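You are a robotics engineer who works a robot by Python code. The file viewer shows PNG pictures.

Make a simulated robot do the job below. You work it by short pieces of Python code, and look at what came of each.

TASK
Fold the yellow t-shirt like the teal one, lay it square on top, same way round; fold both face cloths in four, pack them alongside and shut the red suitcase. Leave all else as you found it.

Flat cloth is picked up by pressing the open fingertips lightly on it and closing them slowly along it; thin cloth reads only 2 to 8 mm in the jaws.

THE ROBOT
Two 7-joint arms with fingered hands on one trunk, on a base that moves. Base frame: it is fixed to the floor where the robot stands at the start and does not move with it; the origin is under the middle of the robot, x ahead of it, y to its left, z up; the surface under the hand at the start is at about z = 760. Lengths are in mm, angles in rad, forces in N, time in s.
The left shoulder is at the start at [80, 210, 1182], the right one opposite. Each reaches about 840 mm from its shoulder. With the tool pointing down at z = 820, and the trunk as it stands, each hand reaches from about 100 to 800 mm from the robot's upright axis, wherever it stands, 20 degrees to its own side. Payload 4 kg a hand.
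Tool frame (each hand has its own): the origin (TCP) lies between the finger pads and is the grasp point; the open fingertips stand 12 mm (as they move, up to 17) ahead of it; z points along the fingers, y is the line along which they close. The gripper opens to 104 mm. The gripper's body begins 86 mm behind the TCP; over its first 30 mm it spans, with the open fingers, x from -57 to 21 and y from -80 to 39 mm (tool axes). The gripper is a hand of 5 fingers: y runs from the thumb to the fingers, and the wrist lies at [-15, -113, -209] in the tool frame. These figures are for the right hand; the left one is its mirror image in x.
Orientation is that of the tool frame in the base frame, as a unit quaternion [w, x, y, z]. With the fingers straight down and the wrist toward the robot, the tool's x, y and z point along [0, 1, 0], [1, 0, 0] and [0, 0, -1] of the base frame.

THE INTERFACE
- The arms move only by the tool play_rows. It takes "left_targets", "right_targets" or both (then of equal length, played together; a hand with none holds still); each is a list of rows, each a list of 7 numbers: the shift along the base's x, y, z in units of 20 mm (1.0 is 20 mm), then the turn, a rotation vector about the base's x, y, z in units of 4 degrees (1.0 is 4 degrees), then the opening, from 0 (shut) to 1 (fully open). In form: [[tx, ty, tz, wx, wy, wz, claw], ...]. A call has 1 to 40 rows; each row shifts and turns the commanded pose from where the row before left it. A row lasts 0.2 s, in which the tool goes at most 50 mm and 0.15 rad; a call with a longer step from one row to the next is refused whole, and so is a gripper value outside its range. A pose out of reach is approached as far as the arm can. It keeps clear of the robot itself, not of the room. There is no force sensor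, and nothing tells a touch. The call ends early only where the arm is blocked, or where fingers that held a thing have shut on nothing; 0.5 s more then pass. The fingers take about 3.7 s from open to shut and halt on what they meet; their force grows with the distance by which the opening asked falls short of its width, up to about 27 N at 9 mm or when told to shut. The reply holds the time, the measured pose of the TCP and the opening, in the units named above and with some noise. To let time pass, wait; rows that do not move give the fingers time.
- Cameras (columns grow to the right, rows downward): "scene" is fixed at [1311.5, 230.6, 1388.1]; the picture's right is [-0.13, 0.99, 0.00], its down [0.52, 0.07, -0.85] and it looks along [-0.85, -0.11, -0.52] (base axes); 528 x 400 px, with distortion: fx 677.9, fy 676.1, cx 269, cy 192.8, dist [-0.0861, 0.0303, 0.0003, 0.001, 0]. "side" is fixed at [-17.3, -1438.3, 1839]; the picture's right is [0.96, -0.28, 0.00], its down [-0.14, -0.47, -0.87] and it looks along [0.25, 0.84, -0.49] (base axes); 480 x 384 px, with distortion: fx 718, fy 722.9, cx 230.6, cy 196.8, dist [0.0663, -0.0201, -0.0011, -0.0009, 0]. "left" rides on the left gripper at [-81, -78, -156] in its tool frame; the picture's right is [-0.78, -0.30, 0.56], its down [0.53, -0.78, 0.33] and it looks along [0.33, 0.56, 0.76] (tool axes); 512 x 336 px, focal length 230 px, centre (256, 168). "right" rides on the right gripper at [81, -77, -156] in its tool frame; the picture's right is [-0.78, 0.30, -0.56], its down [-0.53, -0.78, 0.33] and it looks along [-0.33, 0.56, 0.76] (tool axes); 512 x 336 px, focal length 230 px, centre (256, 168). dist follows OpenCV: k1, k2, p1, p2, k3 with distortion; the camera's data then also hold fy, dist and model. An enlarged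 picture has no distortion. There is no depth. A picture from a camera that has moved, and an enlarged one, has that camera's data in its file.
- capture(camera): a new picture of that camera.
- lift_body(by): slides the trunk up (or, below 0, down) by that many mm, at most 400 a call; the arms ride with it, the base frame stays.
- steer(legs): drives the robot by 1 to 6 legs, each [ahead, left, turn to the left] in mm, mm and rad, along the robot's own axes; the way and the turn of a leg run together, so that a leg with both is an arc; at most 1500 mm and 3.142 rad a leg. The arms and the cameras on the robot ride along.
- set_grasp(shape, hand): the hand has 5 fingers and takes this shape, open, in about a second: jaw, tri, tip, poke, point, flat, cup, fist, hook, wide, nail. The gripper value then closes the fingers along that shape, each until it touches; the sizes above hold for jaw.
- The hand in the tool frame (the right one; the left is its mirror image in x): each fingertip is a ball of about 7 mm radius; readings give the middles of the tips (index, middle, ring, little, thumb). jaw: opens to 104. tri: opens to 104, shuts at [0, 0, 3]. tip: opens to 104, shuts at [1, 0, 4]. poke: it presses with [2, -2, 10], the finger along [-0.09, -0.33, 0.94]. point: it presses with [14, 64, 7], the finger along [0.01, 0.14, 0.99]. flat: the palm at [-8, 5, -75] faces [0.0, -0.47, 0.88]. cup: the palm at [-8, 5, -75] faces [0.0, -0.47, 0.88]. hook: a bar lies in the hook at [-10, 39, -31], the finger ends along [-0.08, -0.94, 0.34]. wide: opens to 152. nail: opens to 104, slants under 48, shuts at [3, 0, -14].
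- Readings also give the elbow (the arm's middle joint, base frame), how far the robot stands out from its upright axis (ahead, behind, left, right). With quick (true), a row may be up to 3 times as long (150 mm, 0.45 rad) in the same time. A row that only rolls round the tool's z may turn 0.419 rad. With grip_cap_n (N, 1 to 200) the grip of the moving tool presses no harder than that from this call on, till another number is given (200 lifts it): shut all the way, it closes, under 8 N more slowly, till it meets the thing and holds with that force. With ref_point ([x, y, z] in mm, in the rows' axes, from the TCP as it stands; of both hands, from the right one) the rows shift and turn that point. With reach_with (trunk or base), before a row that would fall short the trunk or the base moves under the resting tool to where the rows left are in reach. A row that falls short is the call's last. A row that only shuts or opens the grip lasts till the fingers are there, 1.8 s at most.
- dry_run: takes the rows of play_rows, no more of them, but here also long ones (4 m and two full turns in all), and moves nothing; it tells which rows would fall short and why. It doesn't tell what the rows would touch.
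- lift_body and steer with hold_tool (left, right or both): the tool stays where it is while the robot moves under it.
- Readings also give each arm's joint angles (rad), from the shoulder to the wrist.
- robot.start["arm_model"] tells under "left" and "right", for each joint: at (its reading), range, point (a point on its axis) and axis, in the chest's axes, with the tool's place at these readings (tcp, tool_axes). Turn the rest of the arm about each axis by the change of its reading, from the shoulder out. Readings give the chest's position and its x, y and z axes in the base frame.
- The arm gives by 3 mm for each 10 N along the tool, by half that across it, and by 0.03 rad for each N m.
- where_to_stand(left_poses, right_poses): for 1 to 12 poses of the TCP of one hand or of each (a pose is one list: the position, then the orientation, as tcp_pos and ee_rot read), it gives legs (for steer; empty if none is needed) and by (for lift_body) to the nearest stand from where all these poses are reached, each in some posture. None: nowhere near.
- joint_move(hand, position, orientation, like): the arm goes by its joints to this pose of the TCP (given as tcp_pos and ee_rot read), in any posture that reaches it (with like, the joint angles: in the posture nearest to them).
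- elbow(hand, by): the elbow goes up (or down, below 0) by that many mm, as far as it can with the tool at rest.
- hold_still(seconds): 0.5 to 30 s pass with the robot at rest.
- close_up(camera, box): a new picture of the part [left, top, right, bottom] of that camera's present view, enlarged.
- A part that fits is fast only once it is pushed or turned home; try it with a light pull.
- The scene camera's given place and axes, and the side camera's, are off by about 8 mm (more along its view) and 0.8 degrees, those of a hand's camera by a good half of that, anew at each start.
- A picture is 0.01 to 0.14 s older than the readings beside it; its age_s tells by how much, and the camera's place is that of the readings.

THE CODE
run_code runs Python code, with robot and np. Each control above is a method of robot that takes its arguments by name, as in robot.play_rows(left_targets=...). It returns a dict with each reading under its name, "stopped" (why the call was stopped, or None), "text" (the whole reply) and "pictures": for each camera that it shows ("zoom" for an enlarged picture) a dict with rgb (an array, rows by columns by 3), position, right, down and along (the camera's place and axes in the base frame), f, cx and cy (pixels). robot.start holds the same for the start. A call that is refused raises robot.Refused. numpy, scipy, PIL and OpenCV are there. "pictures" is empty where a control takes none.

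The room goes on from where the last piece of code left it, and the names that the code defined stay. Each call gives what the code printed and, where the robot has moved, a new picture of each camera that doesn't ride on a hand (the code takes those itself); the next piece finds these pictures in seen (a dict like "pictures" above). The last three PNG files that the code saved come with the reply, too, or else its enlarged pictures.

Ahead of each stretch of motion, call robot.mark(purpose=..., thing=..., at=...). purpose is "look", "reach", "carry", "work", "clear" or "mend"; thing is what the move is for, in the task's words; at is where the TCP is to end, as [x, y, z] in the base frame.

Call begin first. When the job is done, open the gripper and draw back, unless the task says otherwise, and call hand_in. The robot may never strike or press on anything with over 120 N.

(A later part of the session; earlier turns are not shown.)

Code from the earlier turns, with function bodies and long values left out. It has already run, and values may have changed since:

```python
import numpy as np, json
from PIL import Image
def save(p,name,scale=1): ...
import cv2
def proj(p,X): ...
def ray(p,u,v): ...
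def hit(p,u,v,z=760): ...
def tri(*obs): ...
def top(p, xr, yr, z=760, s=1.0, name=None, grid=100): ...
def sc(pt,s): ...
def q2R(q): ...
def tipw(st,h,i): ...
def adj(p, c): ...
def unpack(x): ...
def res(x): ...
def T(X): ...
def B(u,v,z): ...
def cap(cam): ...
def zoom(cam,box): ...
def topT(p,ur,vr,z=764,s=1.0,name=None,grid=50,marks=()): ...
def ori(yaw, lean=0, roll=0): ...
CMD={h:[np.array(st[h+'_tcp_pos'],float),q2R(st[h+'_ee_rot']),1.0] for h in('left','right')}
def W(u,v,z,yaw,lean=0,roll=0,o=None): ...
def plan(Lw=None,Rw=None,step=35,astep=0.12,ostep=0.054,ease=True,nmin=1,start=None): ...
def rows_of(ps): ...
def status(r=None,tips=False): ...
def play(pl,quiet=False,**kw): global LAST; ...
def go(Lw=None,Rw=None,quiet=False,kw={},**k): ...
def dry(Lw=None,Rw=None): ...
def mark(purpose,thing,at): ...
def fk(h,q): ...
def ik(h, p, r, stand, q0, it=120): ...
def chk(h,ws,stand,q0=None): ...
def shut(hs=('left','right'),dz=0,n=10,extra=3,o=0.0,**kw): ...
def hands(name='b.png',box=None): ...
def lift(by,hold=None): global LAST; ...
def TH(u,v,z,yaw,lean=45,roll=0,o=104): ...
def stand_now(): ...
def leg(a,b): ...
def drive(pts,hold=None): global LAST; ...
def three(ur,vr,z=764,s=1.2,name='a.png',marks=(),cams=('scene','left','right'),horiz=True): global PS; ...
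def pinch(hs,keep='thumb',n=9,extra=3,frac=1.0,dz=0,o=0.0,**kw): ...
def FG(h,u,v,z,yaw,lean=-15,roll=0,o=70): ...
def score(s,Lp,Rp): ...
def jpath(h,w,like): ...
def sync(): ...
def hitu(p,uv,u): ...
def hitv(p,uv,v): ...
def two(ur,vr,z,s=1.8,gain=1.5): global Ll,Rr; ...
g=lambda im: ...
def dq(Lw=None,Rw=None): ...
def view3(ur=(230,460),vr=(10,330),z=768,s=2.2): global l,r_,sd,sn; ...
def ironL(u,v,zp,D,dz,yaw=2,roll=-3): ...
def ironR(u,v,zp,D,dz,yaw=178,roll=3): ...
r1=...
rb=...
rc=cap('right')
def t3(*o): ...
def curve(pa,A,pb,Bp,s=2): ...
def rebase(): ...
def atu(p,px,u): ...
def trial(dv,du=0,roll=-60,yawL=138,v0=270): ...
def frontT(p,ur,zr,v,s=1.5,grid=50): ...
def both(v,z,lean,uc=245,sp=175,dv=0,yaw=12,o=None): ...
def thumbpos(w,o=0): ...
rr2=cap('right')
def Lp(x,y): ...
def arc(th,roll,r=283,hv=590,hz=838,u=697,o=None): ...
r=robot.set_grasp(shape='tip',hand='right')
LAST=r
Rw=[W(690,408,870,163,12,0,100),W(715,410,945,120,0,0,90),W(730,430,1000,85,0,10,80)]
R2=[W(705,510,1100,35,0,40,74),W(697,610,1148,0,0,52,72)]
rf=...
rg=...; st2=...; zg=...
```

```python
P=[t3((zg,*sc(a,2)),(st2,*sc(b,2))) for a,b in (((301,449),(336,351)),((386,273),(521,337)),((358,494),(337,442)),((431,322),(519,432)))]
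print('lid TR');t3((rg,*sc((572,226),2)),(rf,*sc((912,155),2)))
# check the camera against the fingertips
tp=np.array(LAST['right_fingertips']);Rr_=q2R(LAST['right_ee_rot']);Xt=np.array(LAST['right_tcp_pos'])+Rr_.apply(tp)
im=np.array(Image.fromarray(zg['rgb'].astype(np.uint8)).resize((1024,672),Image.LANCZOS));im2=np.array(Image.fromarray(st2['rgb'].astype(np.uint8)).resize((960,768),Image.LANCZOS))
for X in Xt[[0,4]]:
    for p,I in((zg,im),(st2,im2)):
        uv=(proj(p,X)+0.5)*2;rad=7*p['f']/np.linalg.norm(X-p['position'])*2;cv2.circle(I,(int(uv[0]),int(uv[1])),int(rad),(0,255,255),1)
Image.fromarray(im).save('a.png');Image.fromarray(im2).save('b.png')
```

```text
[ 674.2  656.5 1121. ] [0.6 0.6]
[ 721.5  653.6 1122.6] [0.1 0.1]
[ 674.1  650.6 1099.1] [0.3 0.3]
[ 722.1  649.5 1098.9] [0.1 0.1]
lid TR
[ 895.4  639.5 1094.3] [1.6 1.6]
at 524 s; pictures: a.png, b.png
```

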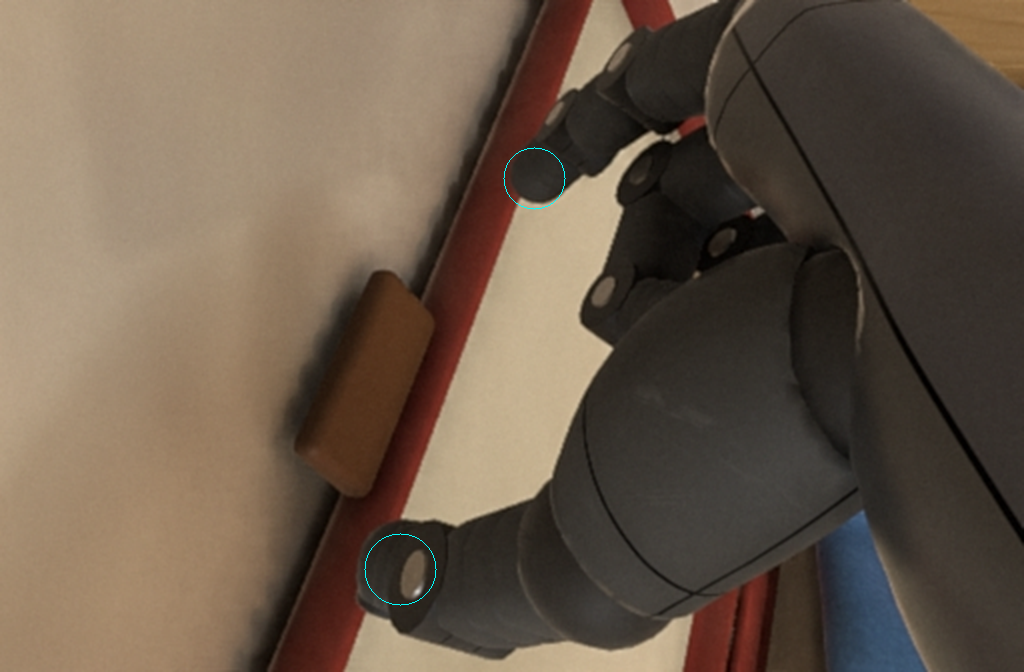

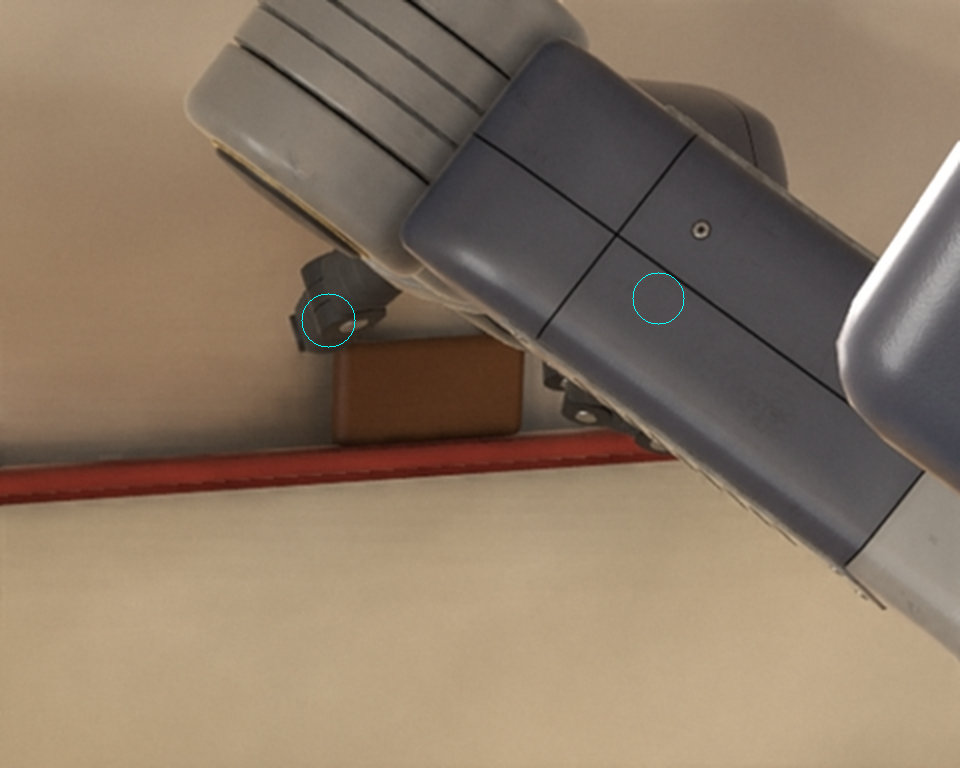

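```python
def tipW(u,v,z,roll=52,o=None):
    w=W(u,v,z,0,0,roll,o);return (w[0]-w[1].apply([0,0,3.5]),w[1],w[2])
Rw=[tipW(699.5,640,1124,52,70),tipW(699.5,655,1112,52,66)]
if dq(None,Rw):
    go(None,Rw,step=12)
    status(tips=True)
    zg=zoom('right',[170,130,350,290]);save(zg,'c.png',2)
    st2=zoom('side',[355,40,435,104]);save(st2,'a.png',2)
    tp=np.array(LAST['right_fingertips']);Rr_=q2R(LAST['right_ee_rot']);Xt=np.array(LAST['right_tcp_pos'])+Rr_.apply(tp);print([T(x) for x in Xt])
```

```text
every row is in reach
left T [152.5 144.8 880.4] err [-0.2 -0.7  0.4] ang 0.3 w 49.6 elbowT [ 110.5 -228.1  939. ] q [ 1.48  0.7  -1.36  2.03  0.89 -1.41 -0.14]
right T [ 698.8  652.1 1114.1] err [-0.7 -0.1 -0.1] ang 0.6 w 63.8 elbowT [ 739.9  231.5 1145. ] q [ 0.34  1.52 -1.04  0.65  0.11 -1.44  2.31]
t 526.3 stopped None base [784.2, -391.9, 1.749] chest [781.9, -387.4, 1170.5]
left T [152.5 144.8 880.4] err [-0.2 -0.7  0.4] ang 0.3 w 49.6 elbowT [ 110.5 -228.1  939. ] q [ 1.48  0.7  -1.36  2.03  0.89 -1.41 -0.14]
   tips [[-6.7, 31.4, 4.2], [11.2, 33.1, 3.8], [28.0, 31.9, 0.0], [43.3, 34.9, -11.8], [1.0, -32.9, 3.0]] z [869.3, 869.7, 873.5, 885.3, 870.3]
right T [ 698.8  652.1 1114.1] err [-0.7 -0.1 -0.1] ang 0.6 w 63.8 elbowT [ 739.9  231.5 1145. ] q [ 0.34  1.52 -1.04  0.65  0.11 -1.44  2.31]
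   tips [[-0.2, 39.3, 4.0], [-8.5, -3.7, -46.6], [-25.4, -7.3, -55.9], [-36.7, -8.2, -61.1], [1.3, -40.7, 3.5]] z [1104.8, 1129.3, 1121.8, 1116.1, 1105.7]
t 526.3 stopped None base [784.2, -391.9, 1.749] chest [781.9, -387.4, 1170.5]
[array([ 738.2,  655.3, 1111.8]), array([ 695.2,  610.3, 1136.3]), array([ 691.7,  592.5, 1128.8]), array([ 690.9,  581.4, 1123.1]), array([ 658.1,  655.5, 1112.7])]
at 526 s; pictures: scene, side, c.png, a.png
```

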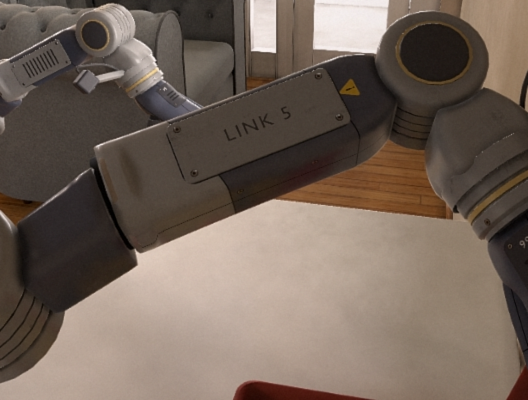

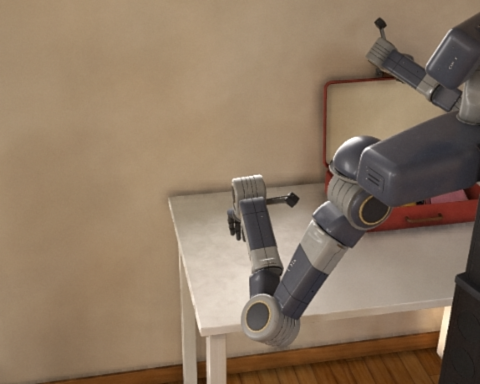

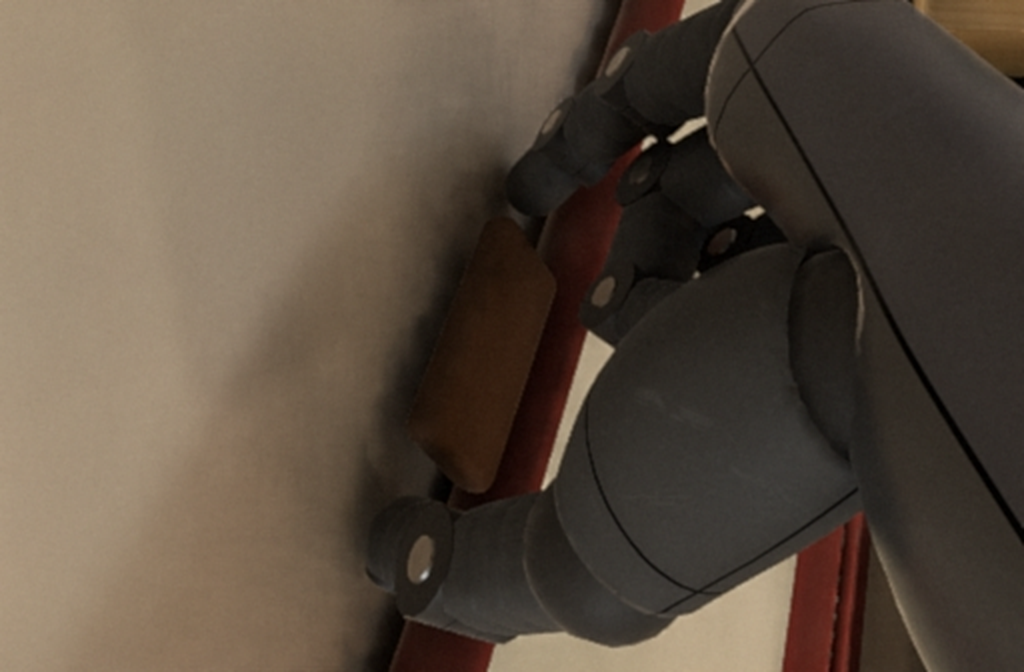

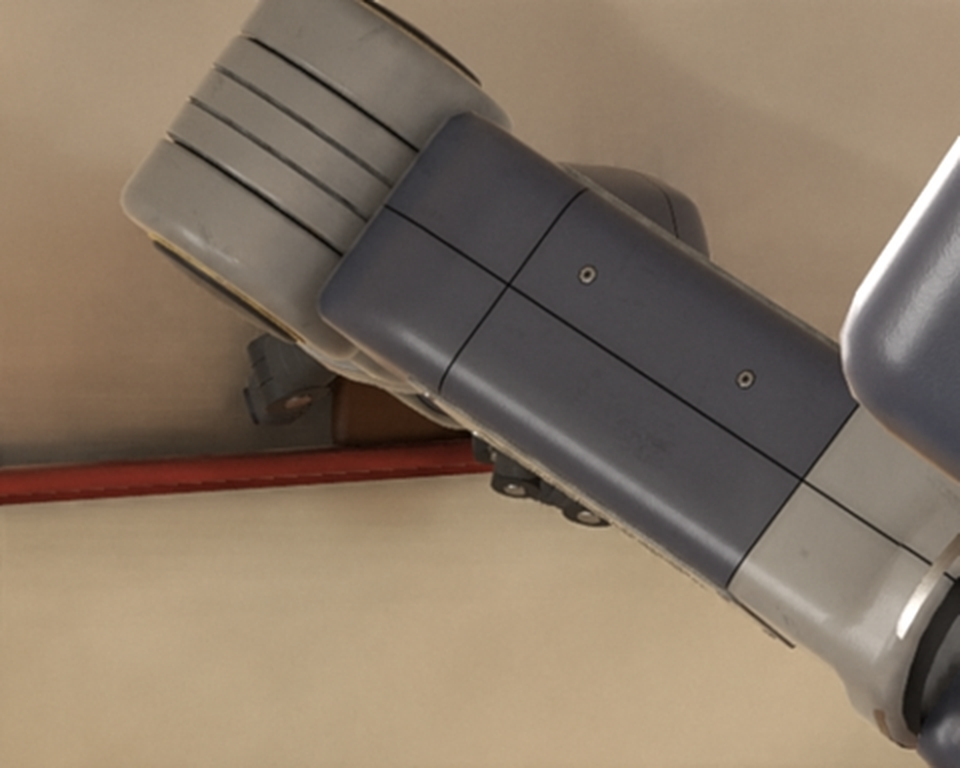

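```python
pinch(['right'],keep=None,n=6,extra=3,grip_cap_n=20)
status(tips=True)
HV,HZ=594,835.5
d=np.array([655-HV,1112-HZ]);RR=np.linalg.norm(d);TH0=np.degrees(np.arctan2(d[1],-d[0]));print(RR,TH0)
def lid(th,roll=52,dr=0,o=None):
    t=np.radians(th);return tipW(699.5,HV-(RR+dr)*np.cos(t),HZ+(RR+dr)*np.sin(t),roll,o)
if 42<LAST['right_gripper_width']<56:
    mark('work','red suitcase lid',lid(3)[0])
    go(None,[lid(t) for t in (TH0-3,TH0-7,TH0-12)],step=10)
    status(tips=True)
zg=zoom('right',[170,130,350,290]);save(zg,'c.png',2)
st2=zoom('side',[310,30,480,166]);save(st2,'a.png',2)
```

```text
left T [152.2 144.7 880.2] err [-0.5 -0.8  0.2] ang 0.4 w 49.6 elbowT [ 110.5 -228.1  939. ] q [ 1.48  0.7  -1.36  2.03  0.89 -1.41 -0.14]
   tips [[-6.7, 31.4, 4.2], [11.2, 33.1, 3.8], [28.0, 31.9, 0.0], [43.3, 34.9, -11.8], [1.0, -32.9, 3.0]] z [869.1, 869.5, 873.2, 885.0, 870.1]
right T [ 698.4  651.9 1113.7] err [-1.2 -0.3 -0.5] ang 0.6 w 41.6 elbowT [ 740.9  231.6 1144. ] q [ 0.34  1.52 -1.04  0.65  0.11 -1.44  2.31]
   tips [[0.6, 28.4, 3.6], [-8.3, -3.1, -58.8], [-25.0, -4.9, -64.9], [-36.6, -5.8, -70.8], [0.8, -30.9, 2.8]] z [1105.1, 1136.6, 1127.3, 1121.8, 1105.4]
t 528.7 stopped None base [784.1, -391.9, 1.751] chest [781.5, -387.4, 1170.5]
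283.14881246440007 102.44101497263011
at 529 s; pictures: scene, side, c.png, a.png
```

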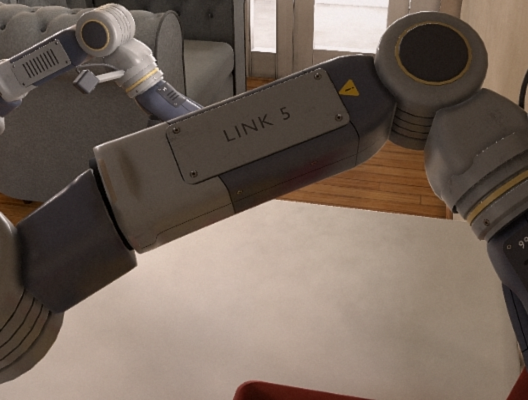

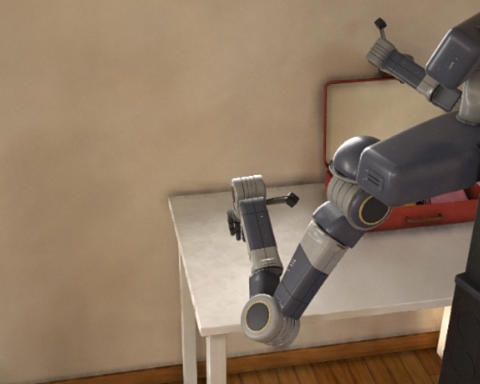

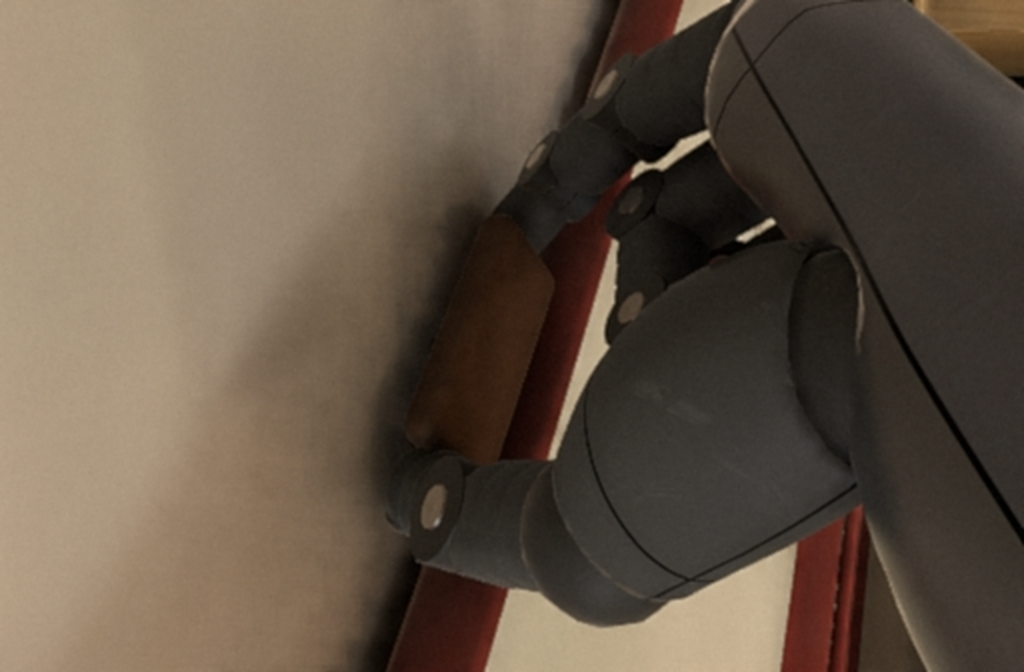

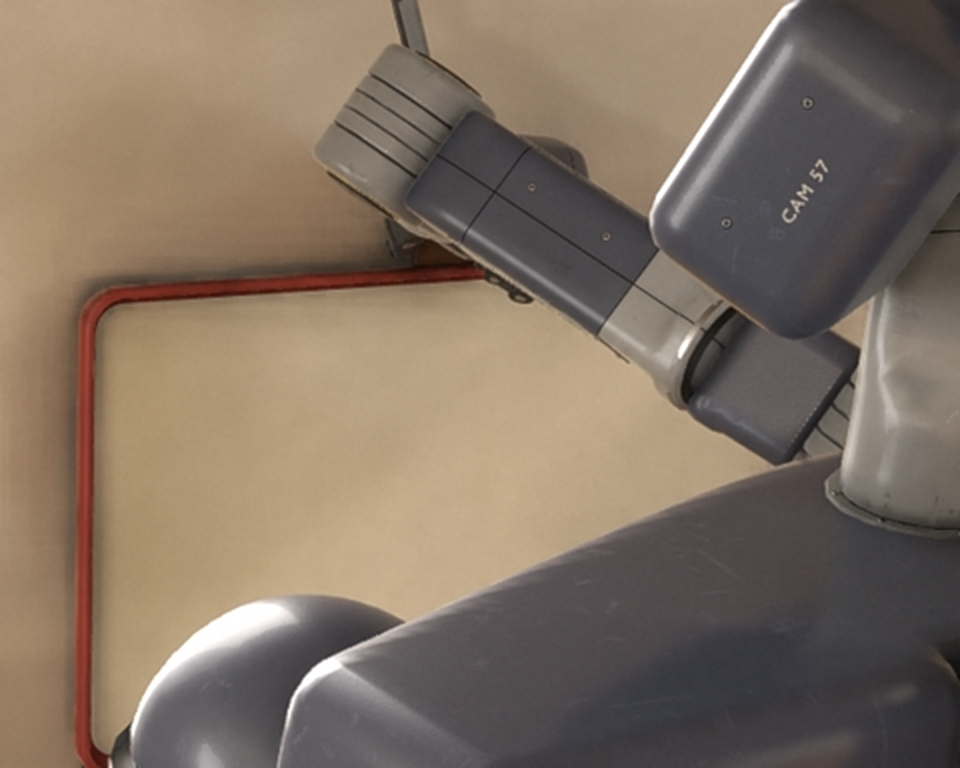

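```python
mark('work','red suitcase lid',lid(3)[0])
go(None,[lid(t) for t in (TH0-3,TH0-7,TH0-12)],step=10)
status(tips=True)
zg=zoom('right',[170,130,350,290]);save(zg,'c.png',2)
st2=zoom('side',[310,30,480,166]);save(st2,'a.png',2)
```

```text
left T [152.2 144.8 880.2] err [-0.5 -0.7  0.2] ang 0.4 w 49.6 elbowT [ 110.5 -228.1  939. ] q [ 1.48  0.71 -1.35  2.03  0.89 -1.41 -0.14]
right T [ 698.5  593.2 1120.7] err [-1.  -0.2 -0.1] ang 0.4 w 41.6 elbowT [ 783.   220.2 1123. ] q [ 0.49  1.44 -1.05  1.05  0.12 -1.68  2.33]
t 530.6 stopped None base [784.1, -391.9, 1.749] chest [781.5, -387.4, 1170.2]
left T [152.2 144.8 880.2] err [-0.5 -0.7  0.2] ang 0.4 w 49.6 elbowT [ 110.5 -228.1  939. ] q [ 1.48  0.71 -1.35  2.03  0.89 -1.41 -0.14]
   tips [[-6.7, 31.4, 4.2], [11.2, 33.1, 3.8], [28.0, 31.9, 0.0], [43.3, 34.9, -11.8], [1.0, -32.9, 3.0]] z [869.1, 869.5, 873.2, 885.0, 870.1]
right T [ 698.5  593.2 1120.7] err [-1.  -0.2 -0.1] ang 0.4 w 41.6 elbowT [ 783.   220.2 1123. ] q [ 0.49  1.44 -1.05  1.05  0.12 -1.68  2.33]
   tips [[1.5, 26.7, 4.3], [-8.3, -3.1, -58.8], [-25.0, -4.9, -64.9], [-36.6, -5.8, -70.8], [0.8, -30.9, 2.8]] z [1112.4, 1143.5, 1134.2, 1128.7, 1112.4]
t 530.6 stopped None base [784.1, -391.9, 1.749] chest [781.5, -387.4, 1170.2]
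at 531 s; pictures: scene, side, c.png, a.png
```

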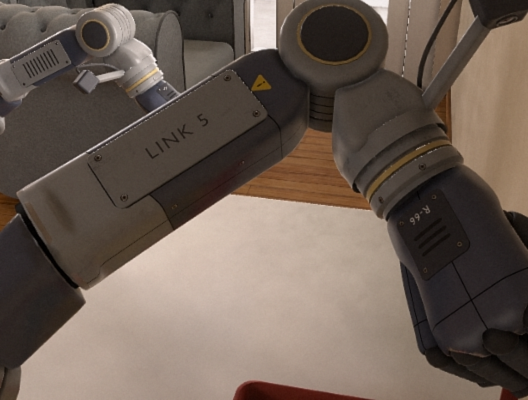

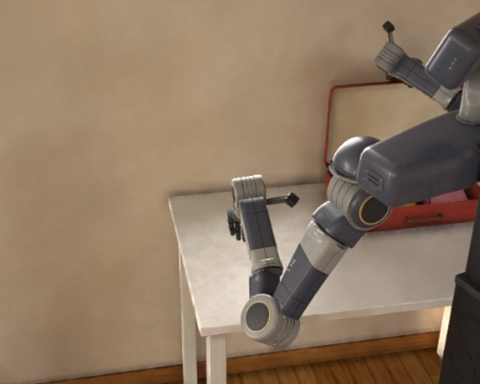

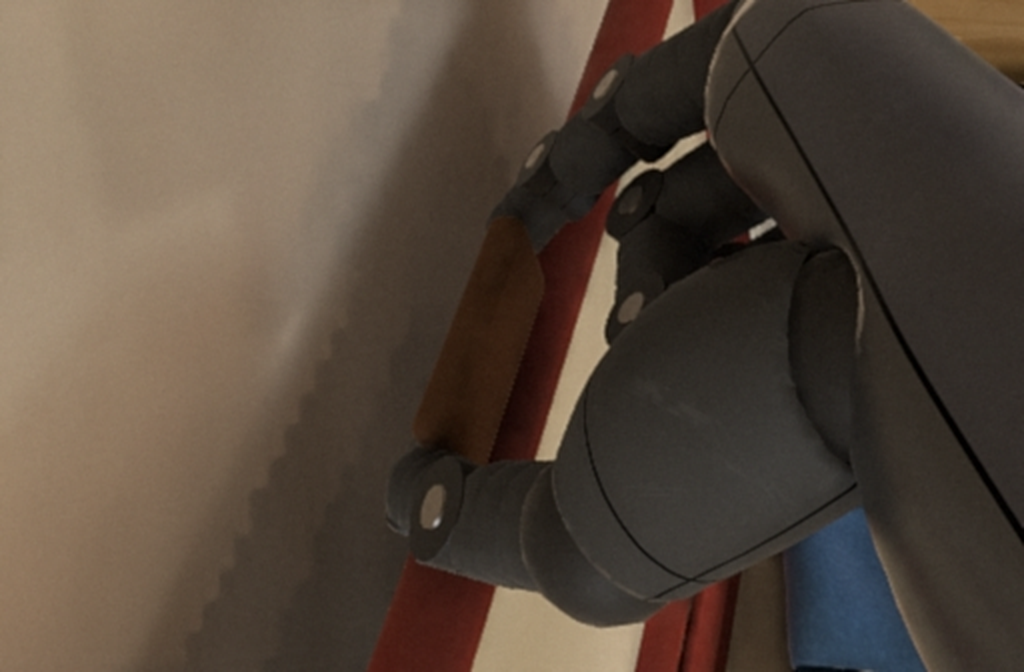

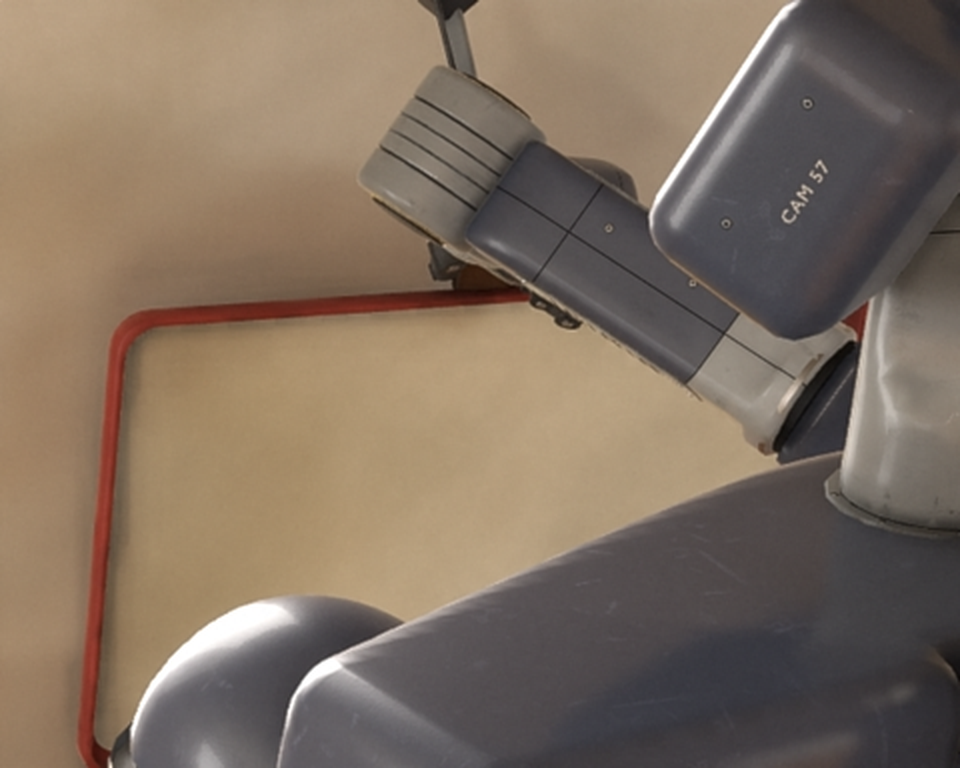

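```python
rl=lambda t:52+10*(90-t)/90
A=[lid(t,rl(t)) for t in (84,77,70,63,56,49,42)];Bq=[lid(t,rl(t)) for t in (35,28,21,14,8,3)]
if dq(None,A+Bq):
    go(None,A,step=20)
    status(tips=True)
    zg=zoom('right',[170,130,350,290]);save(zg,'c.png',2)
    st2=zoom('side',[300,90,480,234]);save(st2,'a.png',2)
```

```text
every row is in reach
left T [151.7 144.4 880.1] err [-1.  -1.   0.1] ang 0.4 w 49.6 elbowT [ 109.4 -227.2  939. ] q [ 1.47  0.71 -1.35  2.03  0.89 -1.41 -0.14]
right T [ 698.1  378.8 1026.7] err [-1.6 -1.7 -0.2] ang 0.5 w 41.4 elbowT [637.2  16.7 888. ] q [-0.35  0.42  0.23  2.02 -1.03 -1.58  1.8 ]
t 535.6 stopped None base [784.1, -391.9, 1.749] chest [781.1, -388.7, 1170.0]
left T [151.7 144.4 880.1] err [-1.  -1.   0.1] ang 0.4 w 49.6 elbowT [ 109.4 -227.2  939. ] q [ 1.47  0.71 -1.35  2.03  0.89 -1.41 -0.14]
   tips [[-6.7, 31.4, 4.2], [11.2, 33.1, 3.8], [28.0, 31.9, 0.0], [43.3, 34.9, -11.8], [1.0, -32.9, 3.0]] z [869.0, 869.4, 873.1, 884.9, 870.0]
right T [ 698.1  378.8 1026.7] err [-1.6 -1.7 -0.2] ang 0.5 w 41.4 elbowT [637.2  16.7 888. ] q [-0.35  0.42  0.23  2.02 -1.03 -1.58  1.8 ]
   tips [[1.5, 26.7, 4.3], [-8.3, -3.1, -58.8], [-25.2, -3.8, -65.0], [-36.6, -5.8, -70.8], [0.8, -30.9, 2.8]] z [1018.9, 1044.4, 1033.5, 1027.0, 1018.6]
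t 535.6 stopped None base [784.1, -391.9, 1.749] chest [781.1, -388.7, 1170.0]
at 536 s; pictures: scene, side, c.png, a.png
```

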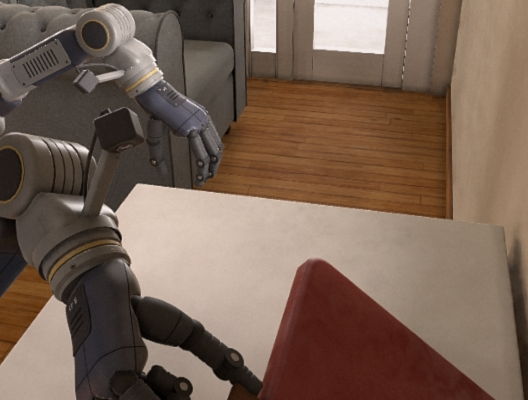

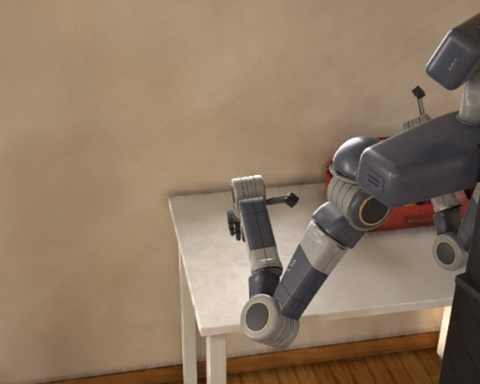

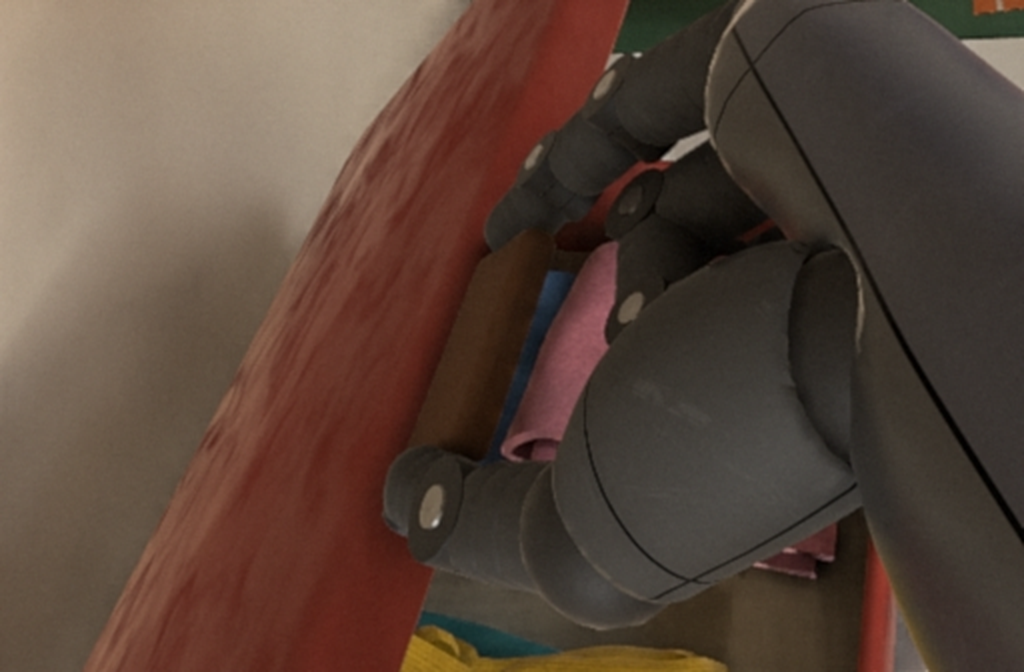

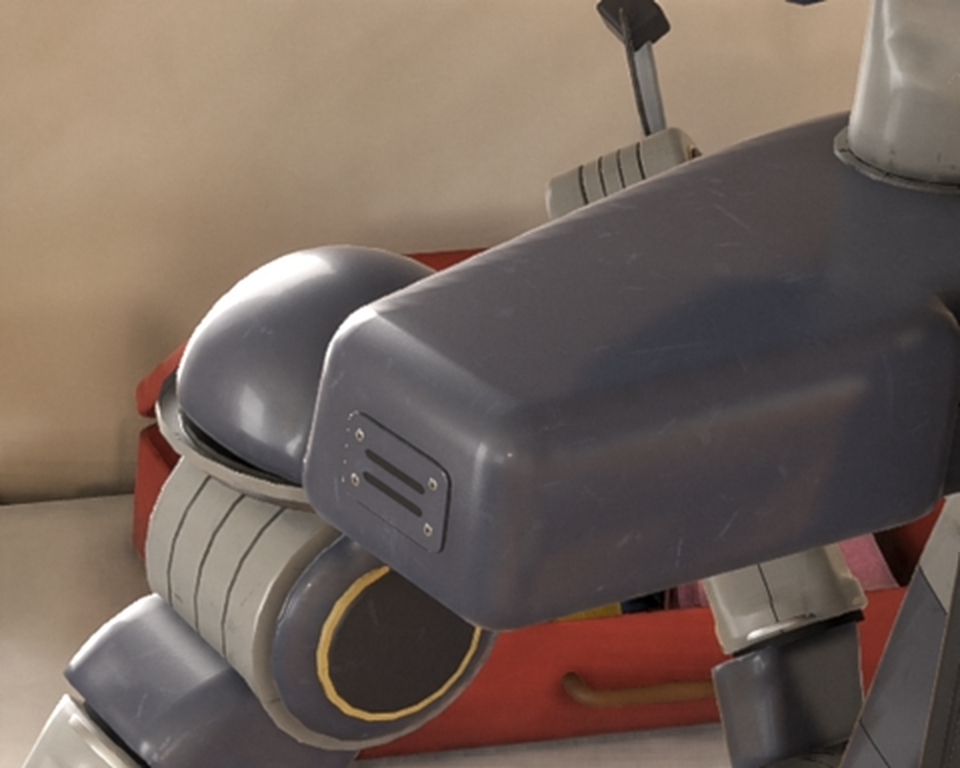

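```python
Bq=[lid(t,rl(t)) for t in (35,28,21,14,9,5.5)]
go(None,Bq,step=18)
status(tips=True)
zg=cap('right');save(zg,'c.png',2)
st2=zoom('side',[320,150,480,260]);save(st2,'a.png',2)
```

```text
left T [152.  144.4 880.2] err [-0.7 -1.   0.2] ang 0.4 w 49.6 elbowT [ 109.4 -227.2  939. ] q [ 1.47  0.71 -1.35  2.03  0.89 -1.41 -0.14]
right T [698.6 307.2 864.5] err [-1.  -1.8  0.2] ang 0.4 w 41.2 elbowT [ 750.1 -126.   880. ] q [-0.46 -0.2   0.13  1.94 -1.11 -1.4   2.55]
t 538.6 stopped None base [784.2, -391.9, 1.749] chest [781.5, -389.3, 1170.0]
left T [152.  144.4 880.2] err [-0.7 -1.   0.2] ang 0.4 w 49.6 elbowT [ 109.4 -227.2  939. ] q [ 1.47  0.71 -1.35  2.03  0.89 -1.41 -0.14]
   tips [[-6.7, 31.4, 4.2], [11.2, 33.1, 3.8], [28.0, 31.9, 0.0], [43.3, 34.9, -11.8], [1.0, -32.9, 3.0]] z [869.1, 869.5, 873.2, 885.0, 870.1]
right T [698.6 307.2 864.5] err [-1.  -1.8  0.2] ang 0.4 w 41.2 elbowT [ 750.1 -126.   880. ] q [-0.46 -0.2   0.13  1.94 -1.11 -1.4   2.55]
   tips [[1.5, 26.7, 4.3], [-8.3, -3.1, -58.8], [-25.2, -3.8, -65.0], [-36.6, -5.8, -70.8], [1.0, -31.7, 3.2]] z [856.9, 878.5, 866.7, 859.5, 856.6]
t 538.6 stopped None base [784.2, -391.9, 1.749] chest [781.5, -389.3, 1170.0]
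at 539 s; pictures: scene, side, c.png, a.png
```

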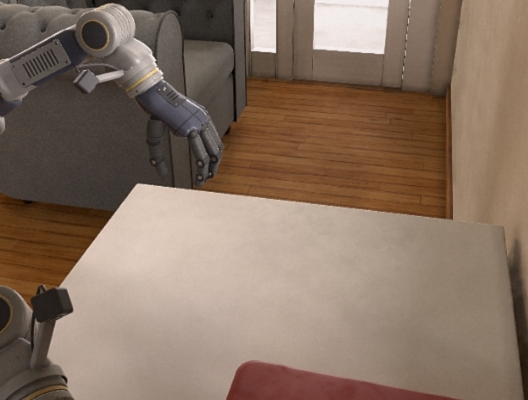

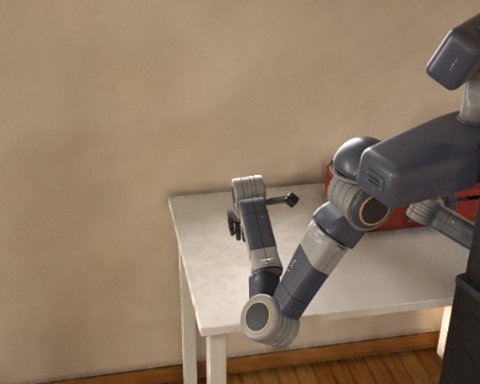

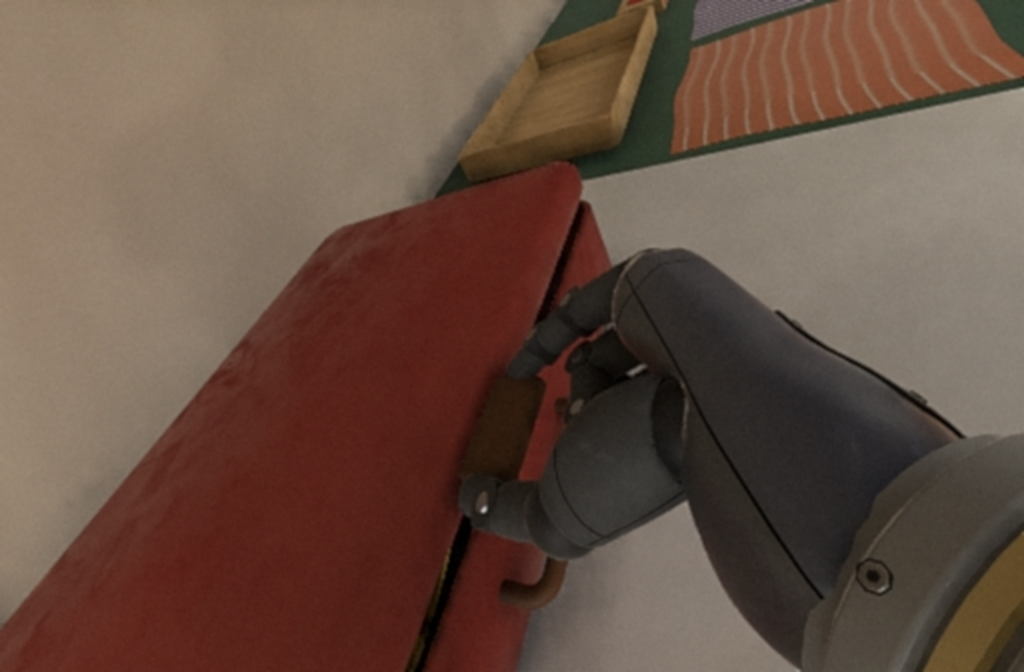

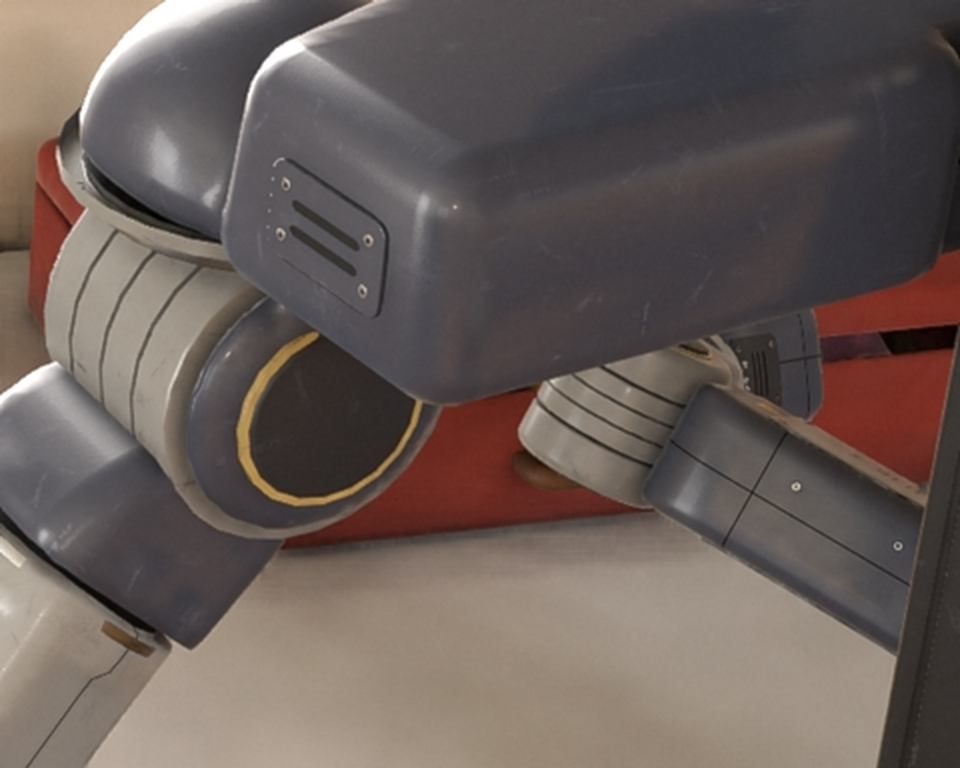

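```python
go(None,[lid(t,rl(t),dr=-1) for t in (4,2.8,2.0)],step=4)
status(tips=True)
zg=cap('right');save(zg,'c.png',2)
st2=zoom('side',[420,180,480,228]);save(st2,'a.png',2)
```

```text
left T [151.8 144.1 880.3] err [-0.9 -1.3  0.3] ang 0.4 w 49.6 elbowT [ 109.4 -227.2  940. ] q [ 1.47  0.71 -1.35  2.02  0.89 -1.41 -0.14]
right T [699.  306.3 848.9] err [-0.7 -2.6  1.9] ang 0.5 w 41.2 elbowT [ 754.4 -129.6  881. ] q [-0.46 -0.22  0.13  1.89 -1.13 -1.37  2.62]
t 540.2 stopped None base [784.2, -391.9, 1.749] chest [781.4, -390.1, 1170.1]
left T [151.8 144.1 880.3] err [-0.9 -1.3  0.3] ang 0.4 w 49.6 elbowT [ 109.4 -227.2  940. ] q [ 1.47  0.71 -1.35  2.02  0.89 -1.41 -0.14]
   tips [[-6.7, 31.4, 4.2], [11.2, 33.1, 3.8], [28.0, 31.9, 0.0], [43.3, 34.9, -11.8], [1.0, -32.9, 3.0]] z [869.2, 869.6, 873.3, 885.1, 870.2]
right T [699.  306.3 848.9] err [-0.7 -2.6  1.9] ang 0.5 w 41.2 elbowT [ 754.4 -129.6  881. ] q [-0.46 -0.22  0.13  1.89 -1.13 -1.37  2.62]
   tips [[1.5, 26.7, 4.3], [-8.3, -3.1, -58.8], [-25.2, -3.8, -65.0], [-36.6, -5.8, -70.8], [1.0, -31.7, 3.2]] z [841.4, 862.3, 850.3, 843.0, 841.0]
t 540.2 stopped None base [784.2, -391.9, 1.749] chest [781.4, -390.1, 1170.1]
at 540 s; pictures: scene, side, c.png, a.png
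```

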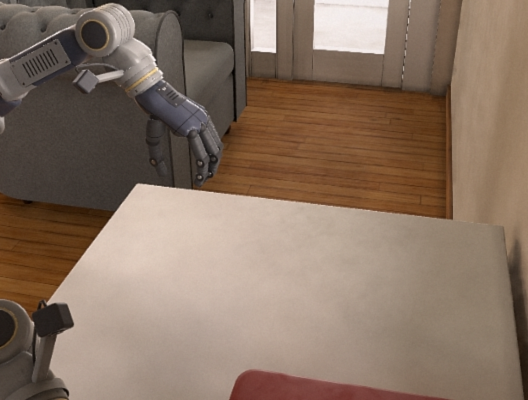

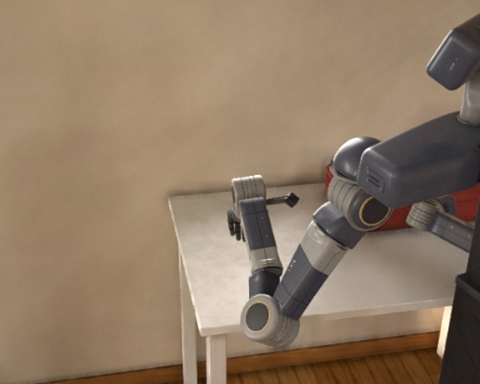

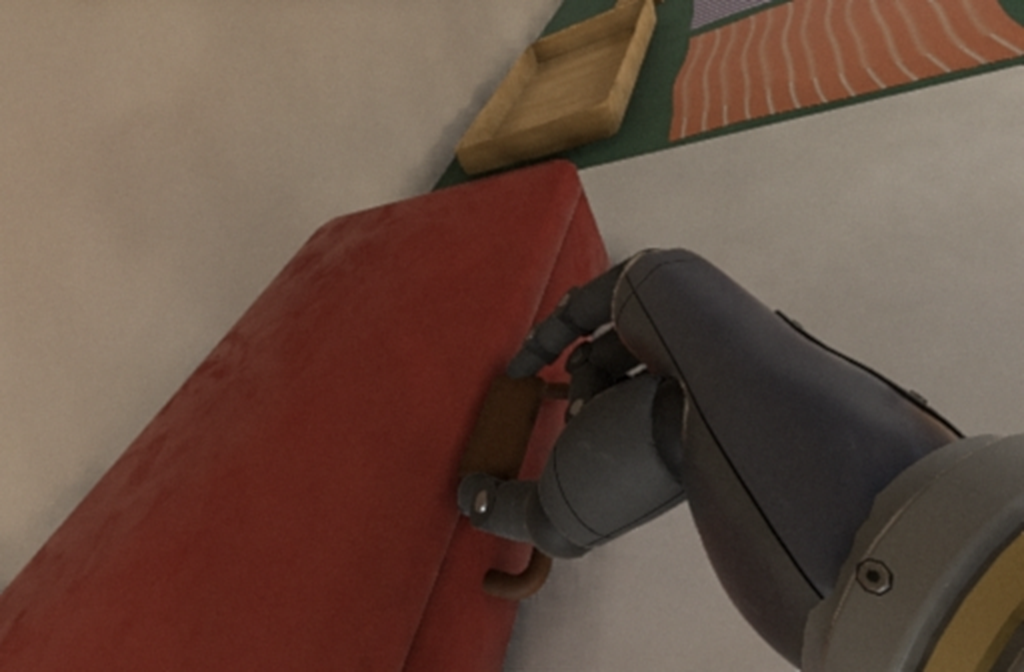

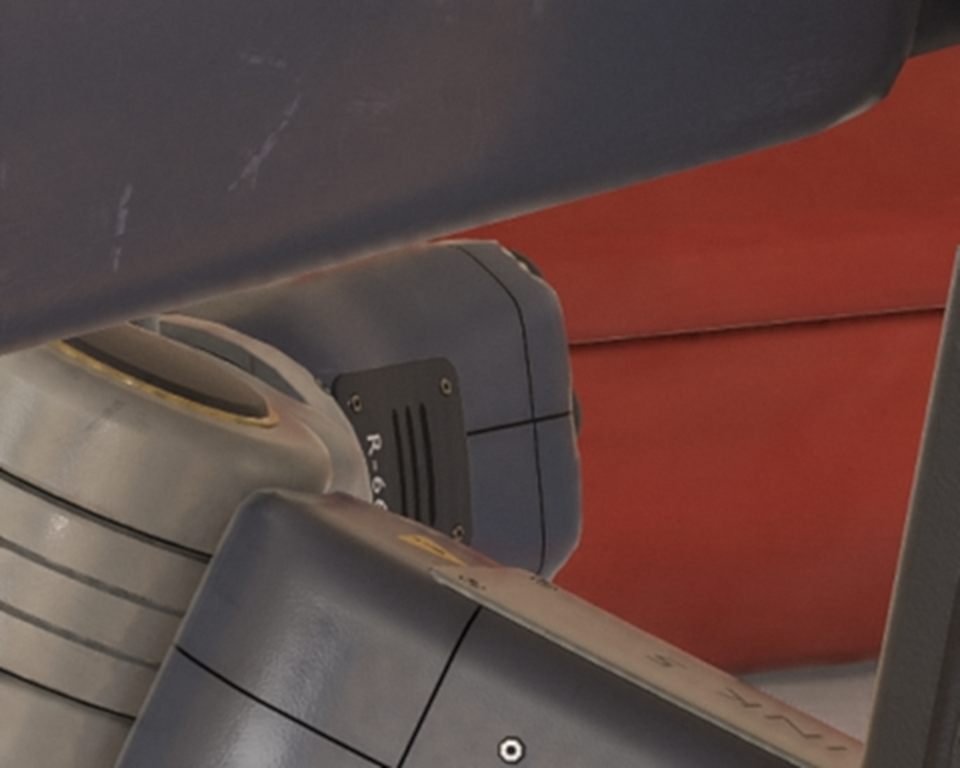

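```python
mark('clear','red suitcase lid',B(720,200,930))
w0=lid(2.4,rl(2),dr=0)
CMD['right'][2]=76/104
pl={'right':[tuple(CMD['right'])]+[(w0[0],w0[1],76/104)]*6}
play(pl,quiet=True,grip_cap_n=200)
print(LAST['right_gripper_width'])
Rw=[W(700,275,868,0,0,60,90),W(712,235,905,20,5,45,104),W(730,205,930,50,15,25,104)]
Lw=[(CMD['left'][0],CMD['left'][1],o) for o in (0.7,0.9,1.0)]
if LAST['right_gripper_width']>60 and dq(None,Rw):
    go(Lw,Rw,step=25)
    rz=cap('right');save(rz,'c.png',2)
    st2=zoom('side',[300,130,480,274]);save(st2,'a.png',2)
    sn=zoom('scene',[200,300,528,400]);save(sn,'b.png',2)
```

```text
76.2
right hand would fall short: row 3 (row 3: the arm would meet the robot's body; short by 18.0 mm and 0.262 rad; the last pose is i
at 542 s; pictures: scene, side
```

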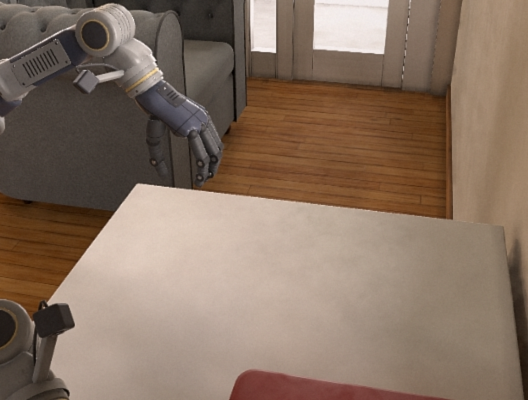

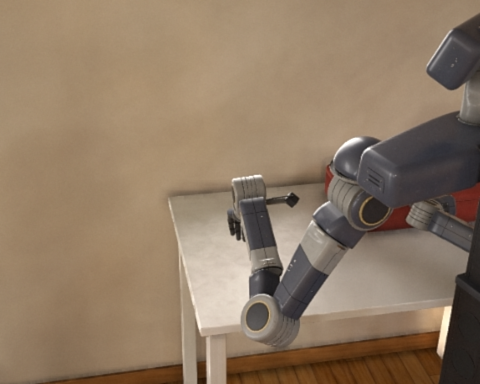

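```python
Rw=[W(700,285,862,0,0,61,88),W(702,265,895,5,0,56,100),W(705,255,925,12,3,50,104)]
if dq(None,Rw):
    go(Lw,Rw,step=22)
    s0=stand_now()
    drive([(s0[0]+45,s0[1]-170,s0[2])]);rebase()
    rz=cap('right');save(rz,'c.png',2)
    st2=zoom('side',[300,130,480,274]);save(st2,'a.png',2)
    sn=zoom('scene',[200,300,528,400]);save(sn,'b.png',2)
```

```text
every row is in reach
left T [152.3 144.8 880.1] err [-0.4 -0.7  0.1] ang 0.4 w 100.8 elbowT [ 109.4 -227.2  939. ] q [ 1.47  0.71 -1.35  2.02  0.89 -1.41 -0.14]
right T [704.7 255.1 924.5] err [-0.3  0.2 -0.5] ang 0.3 w 98.8 elbowT [ 775.2 -149.9  891. ] q [-0.49 -0.32  0.18  2.34 -0.9  -1.49  2.06]
t 545.4 stopped None base [784.2, -391.9, 1.749] chest [781.9, -389.2, 1170.0]
[[-175.85    1.18    0.  ]]
stand [ 568.2 -367.7  105.1]
left T [198.5 -23.6 880.1] err [-2.4 -1.1  0.1] ang 0.4 w 100.8 elbowT [ 154.2 -394.9  939. ] q [ 1.47  0.71 -1.35  2.02  0.89 -1.41 -0.14]
right T [750.7  84.8 924.1] err [-2.8 -1.  -0.9] ang 0.3 w 98.8 elbowT [ 820.3 -320.6  891. ] q [-0.49 -0.32  0.18  2.34 -0.9  -1.5   2.06]
t 547.5 stopped None base [816.8, -564.0, 1.747] chest [812.1, -562.1, 1170.0]
at 548 s; pictures: scene, side, c.png, a.png, b.png
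```

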